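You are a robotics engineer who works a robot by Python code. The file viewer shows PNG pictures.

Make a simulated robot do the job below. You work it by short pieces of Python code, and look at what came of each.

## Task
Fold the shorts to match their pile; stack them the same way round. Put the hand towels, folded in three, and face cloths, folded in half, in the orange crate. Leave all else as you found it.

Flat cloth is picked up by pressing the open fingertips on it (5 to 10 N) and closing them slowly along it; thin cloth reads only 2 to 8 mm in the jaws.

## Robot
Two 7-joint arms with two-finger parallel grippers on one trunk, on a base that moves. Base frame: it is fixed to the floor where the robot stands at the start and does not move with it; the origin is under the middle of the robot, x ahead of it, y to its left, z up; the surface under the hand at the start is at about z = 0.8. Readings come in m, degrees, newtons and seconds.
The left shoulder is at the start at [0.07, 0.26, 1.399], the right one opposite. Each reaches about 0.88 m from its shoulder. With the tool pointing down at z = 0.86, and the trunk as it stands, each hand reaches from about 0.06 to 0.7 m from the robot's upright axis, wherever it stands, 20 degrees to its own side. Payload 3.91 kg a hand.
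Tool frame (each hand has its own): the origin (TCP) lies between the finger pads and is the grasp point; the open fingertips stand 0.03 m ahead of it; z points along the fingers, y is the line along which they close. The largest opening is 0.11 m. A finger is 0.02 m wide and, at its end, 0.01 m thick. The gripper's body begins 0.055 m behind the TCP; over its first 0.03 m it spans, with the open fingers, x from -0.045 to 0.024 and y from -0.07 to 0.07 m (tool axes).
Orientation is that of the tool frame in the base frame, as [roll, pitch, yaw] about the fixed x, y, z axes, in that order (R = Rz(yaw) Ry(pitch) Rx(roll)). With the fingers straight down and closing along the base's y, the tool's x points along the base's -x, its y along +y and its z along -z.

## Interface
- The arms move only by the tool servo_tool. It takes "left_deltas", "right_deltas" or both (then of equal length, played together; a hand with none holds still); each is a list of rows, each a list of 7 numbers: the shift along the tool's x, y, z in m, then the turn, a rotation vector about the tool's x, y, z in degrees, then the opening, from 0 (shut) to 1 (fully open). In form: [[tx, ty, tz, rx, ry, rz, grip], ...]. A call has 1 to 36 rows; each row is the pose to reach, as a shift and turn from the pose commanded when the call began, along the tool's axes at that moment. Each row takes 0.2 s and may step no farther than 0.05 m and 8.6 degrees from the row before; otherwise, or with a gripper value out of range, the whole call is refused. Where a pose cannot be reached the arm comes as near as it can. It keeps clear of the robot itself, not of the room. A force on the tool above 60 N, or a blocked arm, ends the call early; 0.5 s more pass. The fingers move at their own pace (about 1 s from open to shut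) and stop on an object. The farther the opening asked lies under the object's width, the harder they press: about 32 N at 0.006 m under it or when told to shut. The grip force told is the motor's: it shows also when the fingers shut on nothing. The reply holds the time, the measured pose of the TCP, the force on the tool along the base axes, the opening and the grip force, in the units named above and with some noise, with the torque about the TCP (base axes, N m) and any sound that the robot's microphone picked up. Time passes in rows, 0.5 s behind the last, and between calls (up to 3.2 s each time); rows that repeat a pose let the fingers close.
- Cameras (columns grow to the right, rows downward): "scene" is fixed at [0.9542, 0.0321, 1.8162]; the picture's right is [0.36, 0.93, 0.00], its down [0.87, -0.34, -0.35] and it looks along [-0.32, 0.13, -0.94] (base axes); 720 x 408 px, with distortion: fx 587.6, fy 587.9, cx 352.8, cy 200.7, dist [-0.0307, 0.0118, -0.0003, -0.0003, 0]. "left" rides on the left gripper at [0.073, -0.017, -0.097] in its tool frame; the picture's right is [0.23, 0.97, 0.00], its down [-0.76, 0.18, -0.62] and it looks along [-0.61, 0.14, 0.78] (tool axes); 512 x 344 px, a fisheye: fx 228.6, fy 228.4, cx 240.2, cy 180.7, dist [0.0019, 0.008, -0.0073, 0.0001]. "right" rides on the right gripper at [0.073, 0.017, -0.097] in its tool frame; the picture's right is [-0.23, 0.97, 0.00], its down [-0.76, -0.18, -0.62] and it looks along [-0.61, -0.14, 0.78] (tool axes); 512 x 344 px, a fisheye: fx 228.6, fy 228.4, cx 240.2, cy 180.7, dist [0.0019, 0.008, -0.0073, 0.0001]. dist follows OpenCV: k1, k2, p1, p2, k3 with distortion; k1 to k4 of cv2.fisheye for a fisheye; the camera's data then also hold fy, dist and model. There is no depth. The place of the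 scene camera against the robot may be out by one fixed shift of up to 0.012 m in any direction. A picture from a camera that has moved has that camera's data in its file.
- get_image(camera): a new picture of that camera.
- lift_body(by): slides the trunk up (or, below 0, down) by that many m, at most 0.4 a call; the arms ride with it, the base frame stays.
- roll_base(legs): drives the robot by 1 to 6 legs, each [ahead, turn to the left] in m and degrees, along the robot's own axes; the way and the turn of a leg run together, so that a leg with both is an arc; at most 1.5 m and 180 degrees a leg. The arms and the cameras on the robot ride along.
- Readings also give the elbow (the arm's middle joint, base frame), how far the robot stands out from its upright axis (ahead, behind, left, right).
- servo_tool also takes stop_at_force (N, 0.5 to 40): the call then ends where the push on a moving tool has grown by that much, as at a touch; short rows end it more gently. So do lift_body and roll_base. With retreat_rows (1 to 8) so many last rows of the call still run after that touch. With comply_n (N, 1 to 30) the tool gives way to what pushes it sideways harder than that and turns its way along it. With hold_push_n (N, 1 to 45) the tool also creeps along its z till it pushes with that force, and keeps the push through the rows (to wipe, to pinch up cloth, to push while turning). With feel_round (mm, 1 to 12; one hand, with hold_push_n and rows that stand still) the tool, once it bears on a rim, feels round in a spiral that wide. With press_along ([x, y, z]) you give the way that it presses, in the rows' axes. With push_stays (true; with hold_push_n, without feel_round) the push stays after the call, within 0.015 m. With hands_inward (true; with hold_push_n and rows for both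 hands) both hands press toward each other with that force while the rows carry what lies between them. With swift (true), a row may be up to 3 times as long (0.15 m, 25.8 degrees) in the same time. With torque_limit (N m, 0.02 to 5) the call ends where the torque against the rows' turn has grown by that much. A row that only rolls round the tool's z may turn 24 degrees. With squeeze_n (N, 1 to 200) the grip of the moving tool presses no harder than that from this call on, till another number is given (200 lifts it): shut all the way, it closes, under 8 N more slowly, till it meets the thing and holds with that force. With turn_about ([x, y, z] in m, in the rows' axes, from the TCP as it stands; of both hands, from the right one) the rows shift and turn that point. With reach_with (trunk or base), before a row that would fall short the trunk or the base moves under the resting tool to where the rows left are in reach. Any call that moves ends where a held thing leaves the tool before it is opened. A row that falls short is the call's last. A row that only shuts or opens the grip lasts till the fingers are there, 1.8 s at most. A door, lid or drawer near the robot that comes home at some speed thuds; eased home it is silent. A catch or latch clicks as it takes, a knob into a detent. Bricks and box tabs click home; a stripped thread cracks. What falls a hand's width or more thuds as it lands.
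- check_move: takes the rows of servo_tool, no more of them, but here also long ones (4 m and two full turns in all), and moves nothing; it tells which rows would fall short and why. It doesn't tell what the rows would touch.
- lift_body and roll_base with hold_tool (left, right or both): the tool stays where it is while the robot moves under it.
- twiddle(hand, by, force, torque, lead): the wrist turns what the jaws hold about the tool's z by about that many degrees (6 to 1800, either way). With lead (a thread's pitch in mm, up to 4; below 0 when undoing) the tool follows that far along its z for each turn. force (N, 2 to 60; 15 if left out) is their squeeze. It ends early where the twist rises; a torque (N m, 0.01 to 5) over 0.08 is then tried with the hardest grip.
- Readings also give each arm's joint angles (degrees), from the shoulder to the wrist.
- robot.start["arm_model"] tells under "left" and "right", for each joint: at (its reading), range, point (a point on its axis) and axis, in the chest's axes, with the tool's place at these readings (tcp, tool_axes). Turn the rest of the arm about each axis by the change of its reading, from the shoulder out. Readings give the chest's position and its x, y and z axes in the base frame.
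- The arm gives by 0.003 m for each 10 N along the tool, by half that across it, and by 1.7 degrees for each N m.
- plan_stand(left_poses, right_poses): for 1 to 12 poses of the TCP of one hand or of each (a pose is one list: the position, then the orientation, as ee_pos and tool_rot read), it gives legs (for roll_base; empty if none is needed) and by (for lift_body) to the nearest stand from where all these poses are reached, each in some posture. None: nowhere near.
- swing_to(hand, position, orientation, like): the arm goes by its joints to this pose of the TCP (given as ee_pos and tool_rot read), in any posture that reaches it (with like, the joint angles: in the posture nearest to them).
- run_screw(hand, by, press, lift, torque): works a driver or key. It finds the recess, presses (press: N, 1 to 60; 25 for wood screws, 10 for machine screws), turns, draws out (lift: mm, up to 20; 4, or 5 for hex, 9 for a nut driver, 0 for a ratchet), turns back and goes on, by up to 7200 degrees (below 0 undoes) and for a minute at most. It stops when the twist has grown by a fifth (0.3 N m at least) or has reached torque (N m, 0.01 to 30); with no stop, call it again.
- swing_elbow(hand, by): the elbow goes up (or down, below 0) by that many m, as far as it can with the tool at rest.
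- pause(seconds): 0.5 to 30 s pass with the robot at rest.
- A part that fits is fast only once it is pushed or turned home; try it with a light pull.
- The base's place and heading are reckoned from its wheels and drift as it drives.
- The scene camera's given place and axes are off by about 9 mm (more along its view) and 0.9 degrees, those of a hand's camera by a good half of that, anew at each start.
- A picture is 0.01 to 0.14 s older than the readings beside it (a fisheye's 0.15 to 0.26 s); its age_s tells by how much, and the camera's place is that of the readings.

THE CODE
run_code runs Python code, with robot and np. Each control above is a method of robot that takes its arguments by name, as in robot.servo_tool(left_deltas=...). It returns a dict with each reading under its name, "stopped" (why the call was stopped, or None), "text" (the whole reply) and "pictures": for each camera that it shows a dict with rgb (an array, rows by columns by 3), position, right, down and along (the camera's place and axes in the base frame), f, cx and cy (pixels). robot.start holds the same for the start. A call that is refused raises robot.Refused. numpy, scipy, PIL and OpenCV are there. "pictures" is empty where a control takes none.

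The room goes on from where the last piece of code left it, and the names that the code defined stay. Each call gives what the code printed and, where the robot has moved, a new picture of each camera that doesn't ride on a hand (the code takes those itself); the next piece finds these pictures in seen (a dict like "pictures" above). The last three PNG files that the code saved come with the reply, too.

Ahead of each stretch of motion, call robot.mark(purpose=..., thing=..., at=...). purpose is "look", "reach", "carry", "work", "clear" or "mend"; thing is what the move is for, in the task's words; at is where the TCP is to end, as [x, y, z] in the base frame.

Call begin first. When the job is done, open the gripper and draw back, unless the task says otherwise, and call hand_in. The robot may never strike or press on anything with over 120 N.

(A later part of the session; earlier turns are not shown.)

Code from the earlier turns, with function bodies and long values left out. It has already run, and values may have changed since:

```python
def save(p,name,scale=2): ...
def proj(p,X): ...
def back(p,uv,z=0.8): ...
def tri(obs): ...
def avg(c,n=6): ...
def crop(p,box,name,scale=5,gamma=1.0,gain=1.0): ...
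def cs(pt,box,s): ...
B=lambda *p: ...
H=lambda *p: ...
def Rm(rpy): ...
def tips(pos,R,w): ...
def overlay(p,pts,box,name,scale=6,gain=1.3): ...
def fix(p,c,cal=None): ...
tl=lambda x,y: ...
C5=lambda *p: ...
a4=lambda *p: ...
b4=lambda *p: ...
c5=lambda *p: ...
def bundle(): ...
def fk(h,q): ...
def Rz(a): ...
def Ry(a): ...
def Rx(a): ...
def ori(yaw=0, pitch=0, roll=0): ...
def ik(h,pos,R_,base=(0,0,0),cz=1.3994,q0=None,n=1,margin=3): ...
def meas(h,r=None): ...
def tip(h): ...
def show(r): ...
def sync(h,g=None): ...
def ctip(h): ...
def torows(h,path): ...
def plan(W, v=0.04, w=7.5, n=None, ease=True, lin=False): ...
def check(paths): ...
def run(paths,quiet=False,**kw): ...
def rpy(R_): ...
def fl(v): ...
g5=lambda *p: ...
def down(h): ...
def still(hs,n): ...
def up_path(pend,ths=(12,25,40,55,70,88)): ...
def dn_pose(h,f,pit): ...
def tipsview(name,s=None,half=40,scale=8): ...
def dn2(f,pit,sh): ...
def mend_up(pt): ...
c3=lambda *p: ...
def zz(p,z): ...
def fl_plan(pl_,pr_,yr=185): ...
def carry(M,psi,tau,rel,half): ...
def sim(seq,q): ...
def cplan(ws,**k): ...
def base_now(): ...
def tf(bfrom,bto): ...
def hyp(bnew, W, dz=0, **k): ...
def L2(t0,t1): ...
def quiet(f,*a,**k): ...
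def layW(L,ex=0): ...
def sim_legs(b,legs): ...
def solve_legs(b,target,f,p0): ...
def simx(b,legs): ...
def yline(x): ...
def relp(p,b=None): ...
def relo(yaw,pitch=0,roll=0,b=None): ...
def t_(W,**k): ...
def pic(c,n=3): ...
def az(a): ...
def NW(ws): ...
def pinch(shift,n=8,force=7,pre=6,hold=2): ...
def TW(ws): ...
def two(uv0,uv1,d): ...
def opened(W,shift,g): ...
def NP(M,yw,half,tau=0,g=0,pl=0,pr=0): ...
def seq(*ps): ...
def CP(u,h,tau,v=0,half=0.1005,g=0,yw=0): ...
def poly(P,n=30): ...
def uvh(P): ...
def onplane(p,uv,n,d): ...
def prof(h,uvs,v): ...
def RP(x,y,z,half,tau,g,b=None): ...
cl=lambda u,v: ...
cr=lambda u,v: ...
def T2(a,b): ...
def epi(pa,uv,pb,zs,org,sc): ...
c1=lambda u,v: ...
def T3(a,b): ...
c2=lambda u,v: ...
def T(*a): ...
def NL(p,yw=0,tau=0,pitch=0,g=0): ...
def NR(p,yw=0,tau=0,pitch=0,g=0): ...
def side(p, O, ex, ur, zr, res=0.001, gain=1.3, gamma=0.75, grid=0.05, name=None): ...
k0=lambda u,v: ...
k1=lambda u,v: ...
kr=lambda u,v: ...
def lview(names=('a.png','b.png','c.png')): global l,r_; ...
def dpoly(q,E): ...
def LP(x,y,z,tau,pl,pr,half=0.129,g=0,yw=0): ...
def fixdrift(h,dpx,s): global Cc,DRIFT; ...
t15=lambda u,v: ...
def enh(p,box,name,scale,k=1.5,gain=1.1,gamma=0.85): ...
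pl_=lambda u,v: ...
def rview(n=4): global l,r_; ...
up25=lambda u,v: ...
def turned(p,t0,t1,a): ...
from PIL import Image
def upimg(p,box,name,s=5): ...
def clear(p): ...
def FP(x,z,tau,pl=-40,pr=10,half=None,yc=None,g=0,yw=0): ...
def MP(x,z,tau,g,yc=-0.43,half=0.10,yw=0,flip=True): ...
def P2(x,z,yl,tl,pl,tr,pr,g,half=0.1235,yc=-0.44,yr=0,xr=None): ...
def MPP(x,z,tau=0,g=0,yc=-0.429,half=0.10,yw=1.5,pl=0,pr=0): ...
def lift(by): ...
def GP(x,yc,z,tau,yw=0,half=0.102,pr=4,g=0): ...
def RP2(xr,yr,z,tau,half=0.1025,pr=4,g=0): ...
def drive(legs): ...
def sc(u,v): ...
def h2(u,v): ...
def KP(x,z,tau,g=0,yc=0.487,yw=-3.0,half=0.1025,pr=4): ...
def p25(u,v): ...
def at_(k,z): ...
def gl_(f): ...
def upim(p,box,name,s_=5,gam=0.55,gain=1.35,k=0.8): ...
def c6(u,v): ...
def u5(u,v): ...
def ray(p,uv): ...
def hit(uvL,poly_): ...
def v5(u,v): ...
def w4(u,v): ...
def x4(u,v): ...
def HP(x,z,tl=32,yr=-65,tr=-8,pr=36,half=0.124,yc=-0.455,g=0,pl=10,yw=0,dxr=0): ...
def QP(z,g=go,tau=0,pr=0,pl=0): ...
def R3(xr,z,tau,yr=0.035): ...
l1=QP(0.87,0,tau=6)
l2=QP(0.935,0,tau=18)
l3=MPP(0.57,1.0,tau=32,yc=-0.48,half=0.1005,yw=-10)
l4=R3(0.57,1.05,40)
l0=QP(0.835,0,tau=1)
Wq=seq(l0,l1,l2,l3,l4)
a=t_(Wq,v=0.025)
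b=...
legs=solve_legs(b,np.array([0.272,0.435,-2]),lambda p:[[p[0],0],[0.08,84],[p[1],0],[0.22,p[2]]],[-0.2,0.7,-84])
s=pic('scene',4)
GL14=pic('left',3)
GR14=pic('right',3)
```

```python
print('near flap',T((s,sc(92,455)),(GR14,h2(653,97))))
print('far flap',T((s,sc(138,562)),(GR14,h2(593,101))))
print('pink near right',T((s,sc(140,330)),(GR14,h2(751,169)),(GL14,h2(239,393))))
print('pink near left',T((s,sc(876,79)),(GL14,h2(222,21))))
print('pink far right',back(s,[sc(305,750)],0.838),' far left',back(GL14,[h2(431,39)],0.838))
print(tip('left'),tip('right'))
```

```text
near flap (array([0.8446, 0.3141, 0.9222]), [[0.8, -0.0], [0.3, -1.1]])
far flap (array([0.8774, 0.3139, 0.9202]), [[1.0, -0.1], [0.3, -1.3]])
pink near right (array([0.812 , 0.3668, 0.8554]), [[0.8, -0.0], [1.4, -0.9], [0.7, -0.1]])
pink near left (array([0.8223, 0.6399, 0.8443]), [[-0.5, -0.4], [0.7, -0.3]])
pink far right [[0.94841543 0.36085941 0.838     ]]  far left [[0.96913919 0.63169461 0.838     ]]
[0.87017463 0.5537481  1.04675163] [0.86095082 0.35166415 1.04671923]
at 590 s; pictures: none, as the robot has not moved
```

```python
def KQ(x,z,tau,g=0,half=0.1005): return KP(x,z,tau,g=g,yc=0.4995,yw=-3.2,half=half,pr=0)
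layq=[KQ(0.925,1.03,42),KQ(0.968,0.987,44),KQ(0.956,0.964,44),KQ(0.918,0.944,44),KQ(0.875,0.902,44),KQ(0.846,0.871,44),KQ(0.835,0.859,44)]
relq=[KQ(0.831,0.859,45,g=0.09),KQ(0.826,0.863,45,g=0.14),KQ(0.820,0.868,45,g=0.17),KQ(0.812,0.876,45,g=0.18)]
outq=[KQ(0.79,0.902,43,g=0.25),KQ(0.76,0.96,38,g=0.5,half=0.115),KQ(0.745,1.01,36,g=0.8,half=0.14)]
a=t_(seq(*layq,*relq,*outq),v=0.03); print(a)
if a.startswith('every'):
    r=run(plan(seq(*layq),v=0.02))
    s=pic('scene',4); GL15=pic('left',3); GR15=pic('right',3)
    enh(GR15,(110,40,330,200),'a.png',5)
    enh(GL15,(170,50,390,210),'b.png',5)
    crop(s,(510,240,720,408),'c.png',5,gamma=0.8)
```

```text
every row is in reach
t=594.6 stopped: None base [0.294, 0.4477, -3.1] chest z 1.3946
  left tip [0.8407 0.6036 0.8589] rot [136.0, 0.1, 86.9] F [0.5, -0.8, 0.8] w 0.0055 gf 4.4 q [19.8, 29.2, -64.3, 98.0, 20.8, -60.2, -41.0] el [0.512, 0.857, 1.076]
  right tip [0.8293 0.4031 0.8595] rot [-135.9, -0.1, -93.1] F [0.3, -0.7, 0.7] w 0.004 gf 32.3 q [68.0, -4.6, -127.1, 81.3, -49.2, -60.8, 85.6] el [0.692, 0.222, 1.237]
  > left joints allow a turn about the tool's z of: [240.0, -150.0]
  > right joints allow a turn about the tool's z of: [260.0, -280.0]
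at 595 s; pictures: scene, a.png, b.png, c.png
```

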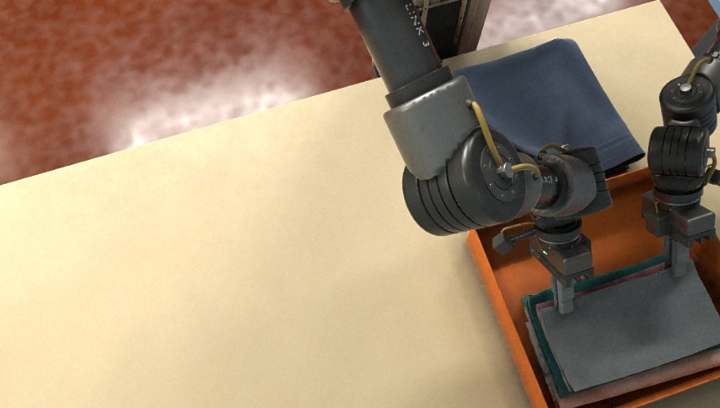

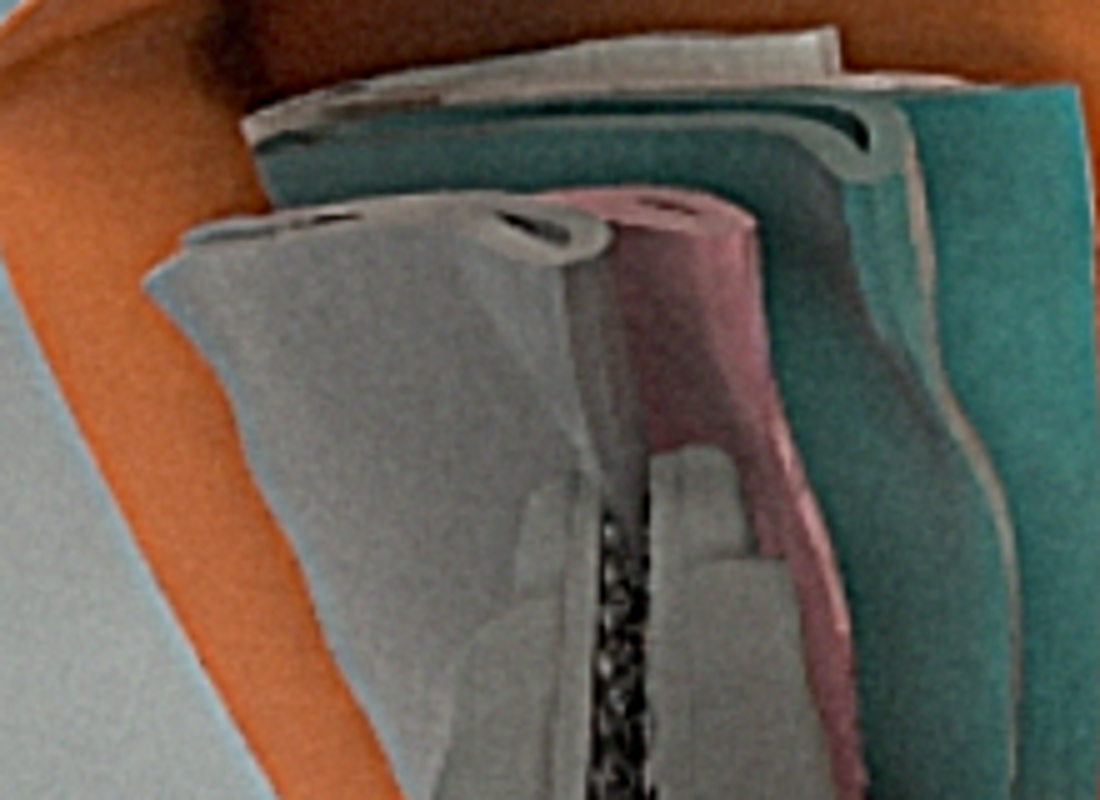

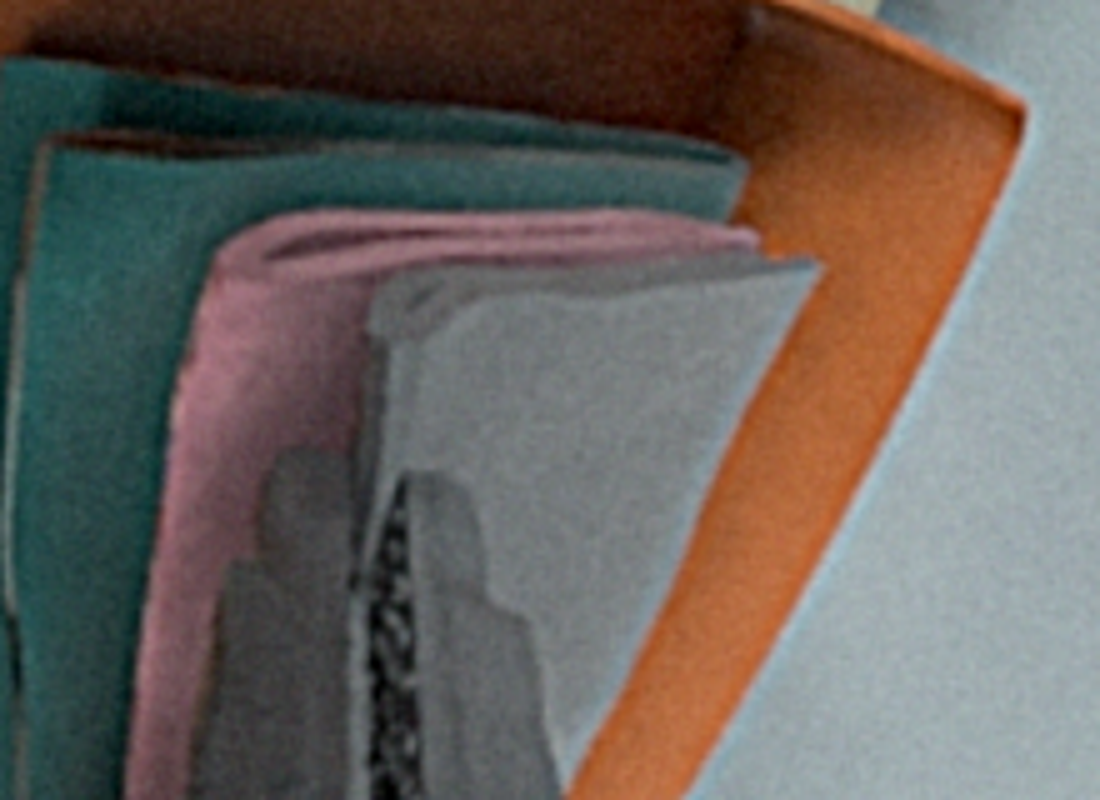

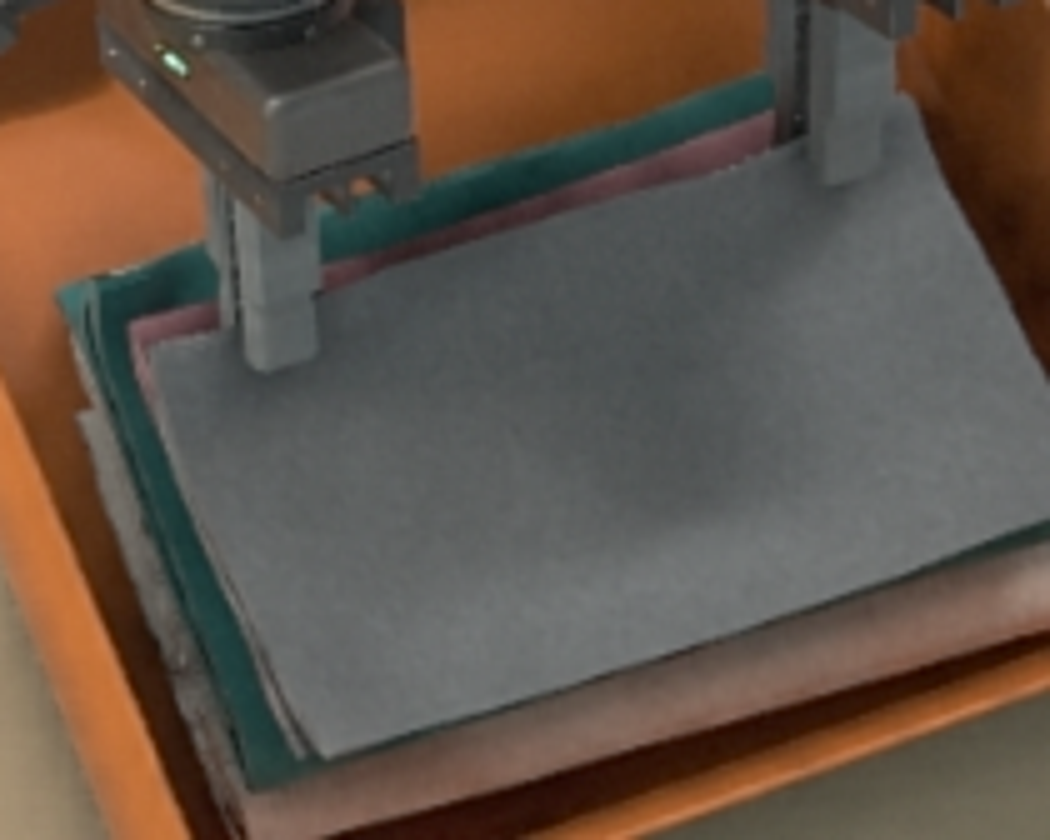

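```python
robot.mark(purpose='clear',thing='face cloth (grey)',at=[0.72,0.37,1.03])
a=t_(seq(*relq,*outq),v=0.03); print(a)
if a.startswith('every'):
    r=run({h_:[q[h_] for q in relq] for h_ in ('left','right')},quiet=True)
    r=run(plan(seq(*outq),v=0.03))
    s=pic('scene',4); GL16=pic('left',4); GR16=pic('right',4)
    Image.fromarray(GR16['rgb']).resize((1280,860),Image.LANCZOS).save('a.png')
    Image.fromarray(GL16['rgb']).resize((1280,860),Image.LANCZOS).save('b.png')
    crop(s,(510,240,720,408),'c.png',5,gamma=0.8)
```

```text
every row is in reach
t=598.0 stopped: None base [0.294, 0.4477, -3.1] chest z 1.3952
  left tip [0.7528 0.6479 1.0098] rot [143.8, 0.0, 86.6] F [-0.1, -0.5, 0.4] w 0.0881 gf 0.2 q [22.6, 40.7, -66.4, 135.2, 42.6, -93.3, -60.6] el [0.515, 0.922, 1.118]
  right tip [0.7368 0.3686 1.0101] rot [-143.9, -0.2, -93.2] F [-0.1, -0.9, 0.0] w 0.0879 gf 0.1 q [95.9, -15.8, -133.2, 122.1, -77.9, -42.0, 144.9] el [0.713, 0.291, 1.411]
  > left joints allow a turn about the tool's z of: [110.0, -230.0]
  > right joints allow a turn about the tool's z of: [30.0, -310.0]
at 598 s; pictures: scene, a.png, b.png, c.png
```

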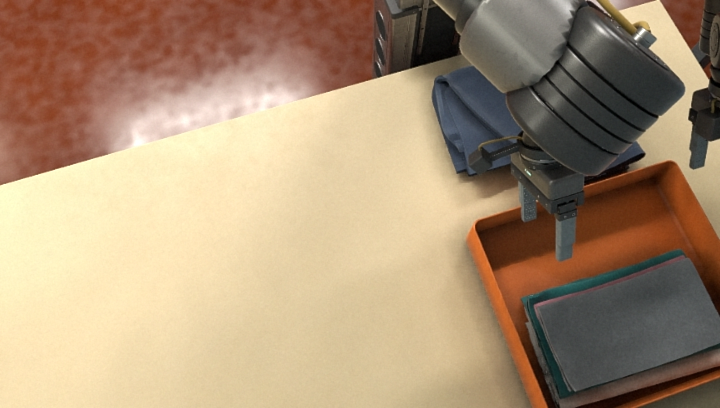

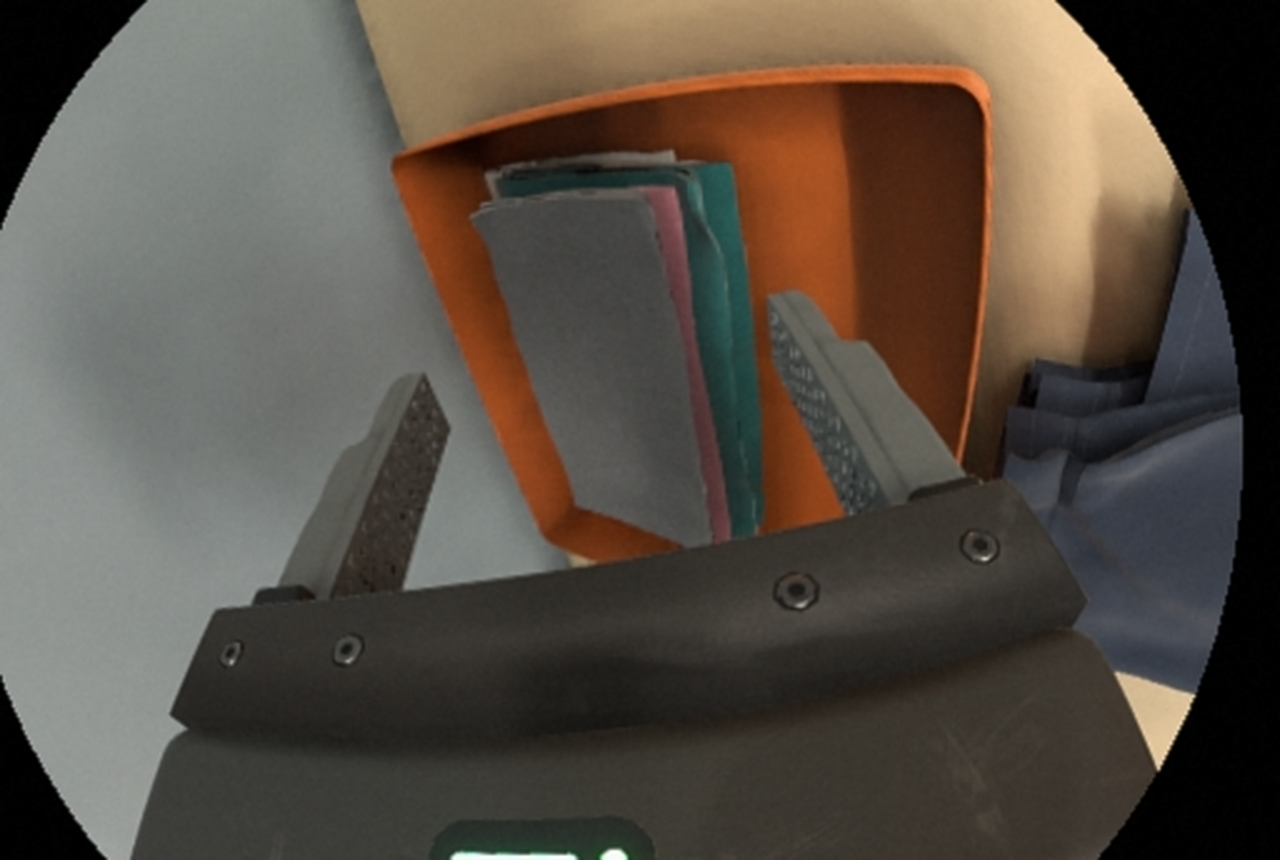

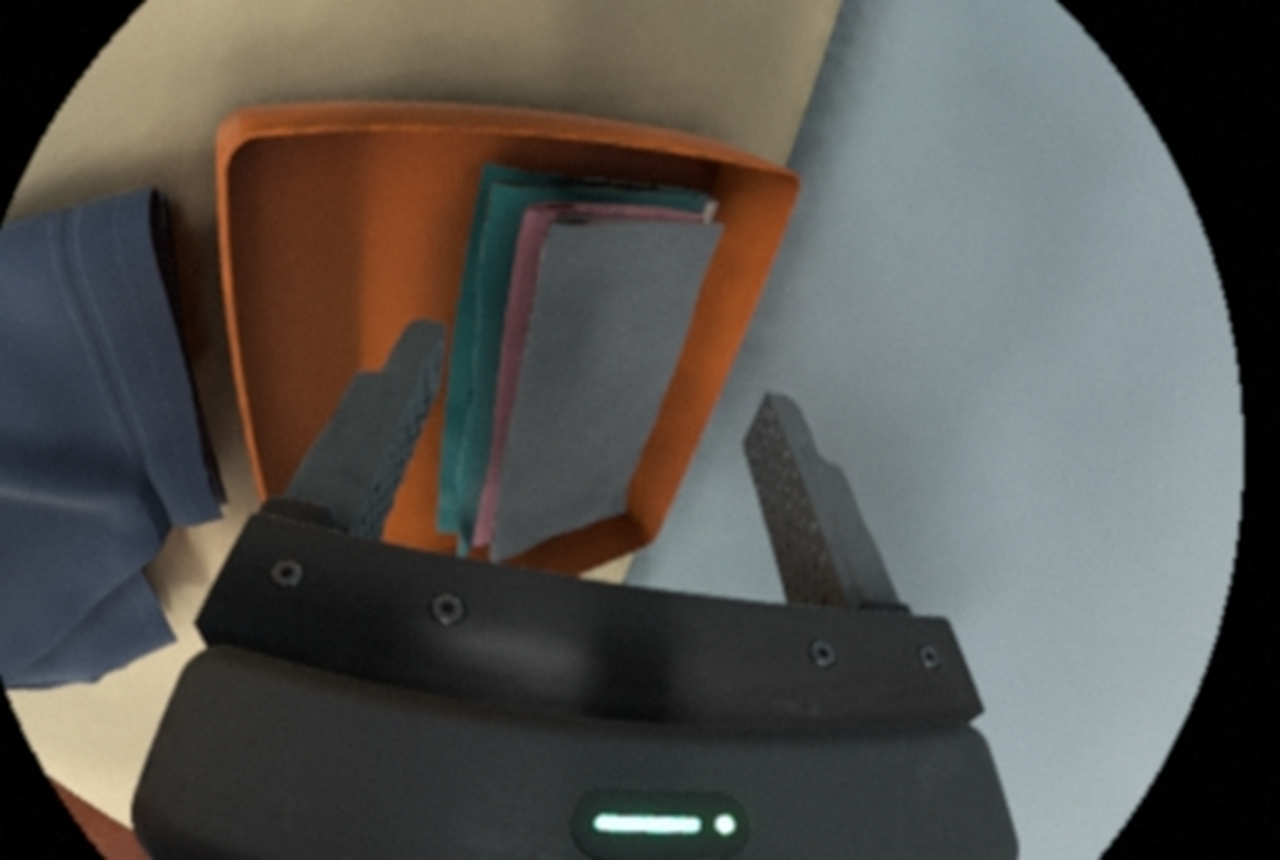

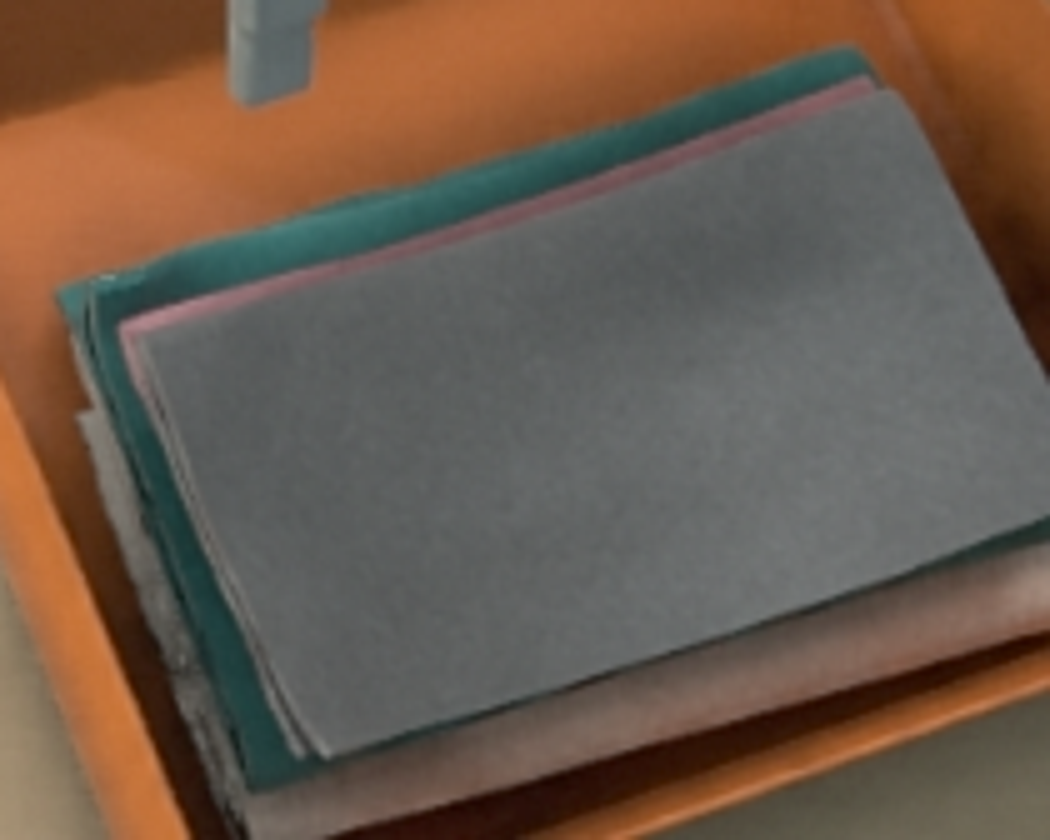

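```python
nr_=T((s,sc(137,338)),(GR16,p25(646,196)),(GL16,p25(494,559))); nl_=T((s,sc(890,90)),(GL16,p25(550,226)))
fr_=T((s,sc(330,756)),(GR16,p25(471,216)),(GL16,p25(627,511))); fl_2=T((GL16,p25(723,225)),(GR16,p25(574,505)))
for nm,q in (('near right',nr_),('near left',nl_),('far right',fr_),('far left',fl_2)): print(nm,q,np.round(uvh(q[0]),3))
print('size',np.linalg.norm(nr_[0]-nl_[0]),np.linalg.norm(nr_[0]-fr_[0]),np.linalg.norm(nl_[0]-fl_2[0]))
s0=robot.start['pictures']['scene']['rgb']
m=Image.new('RGB',(1440,408)); m.paste(Image.fromarray(s0),(0,0)); m.paste(Image.fromarray(s['rgb']),(720,0)); m.save('a.png')
```

```text
near right (array([0.8145, 0.3638, 0.8589]), [[1.1, 0.1], [1.1, -1.2], [0.4, 0.3]]) [-0.011 -0.137  0.055]
near left (array([0.8281, 0.6347, 0.8563]), [[-0.5, -0.2], [0.6, -0.3]]) [-0.009  0.134  0.052]
far right (array([0.9516, 0.36  , 0.8617]), [[0.5, 0.3], [1.0, -0.4], [0.4, 0.4]]) [ 0.126 -0.135  0.058]
far left (array([0.97  , 0.6312, 0.858 ]), [[2.3, 0.8], [1.7, -0.6]]) [0.133 0.137 0.054]
size 0.2712536267038655 0.13718123049455416 0.14195333740352853
at 598 s; pictures: a.png
```

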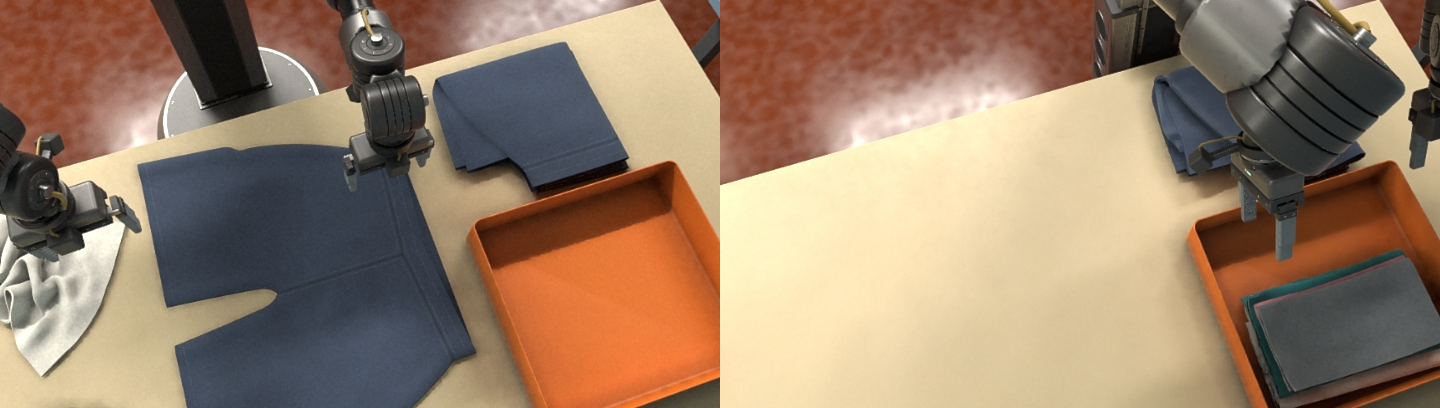

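Request:
hand_in()

```text
Handed in.
```

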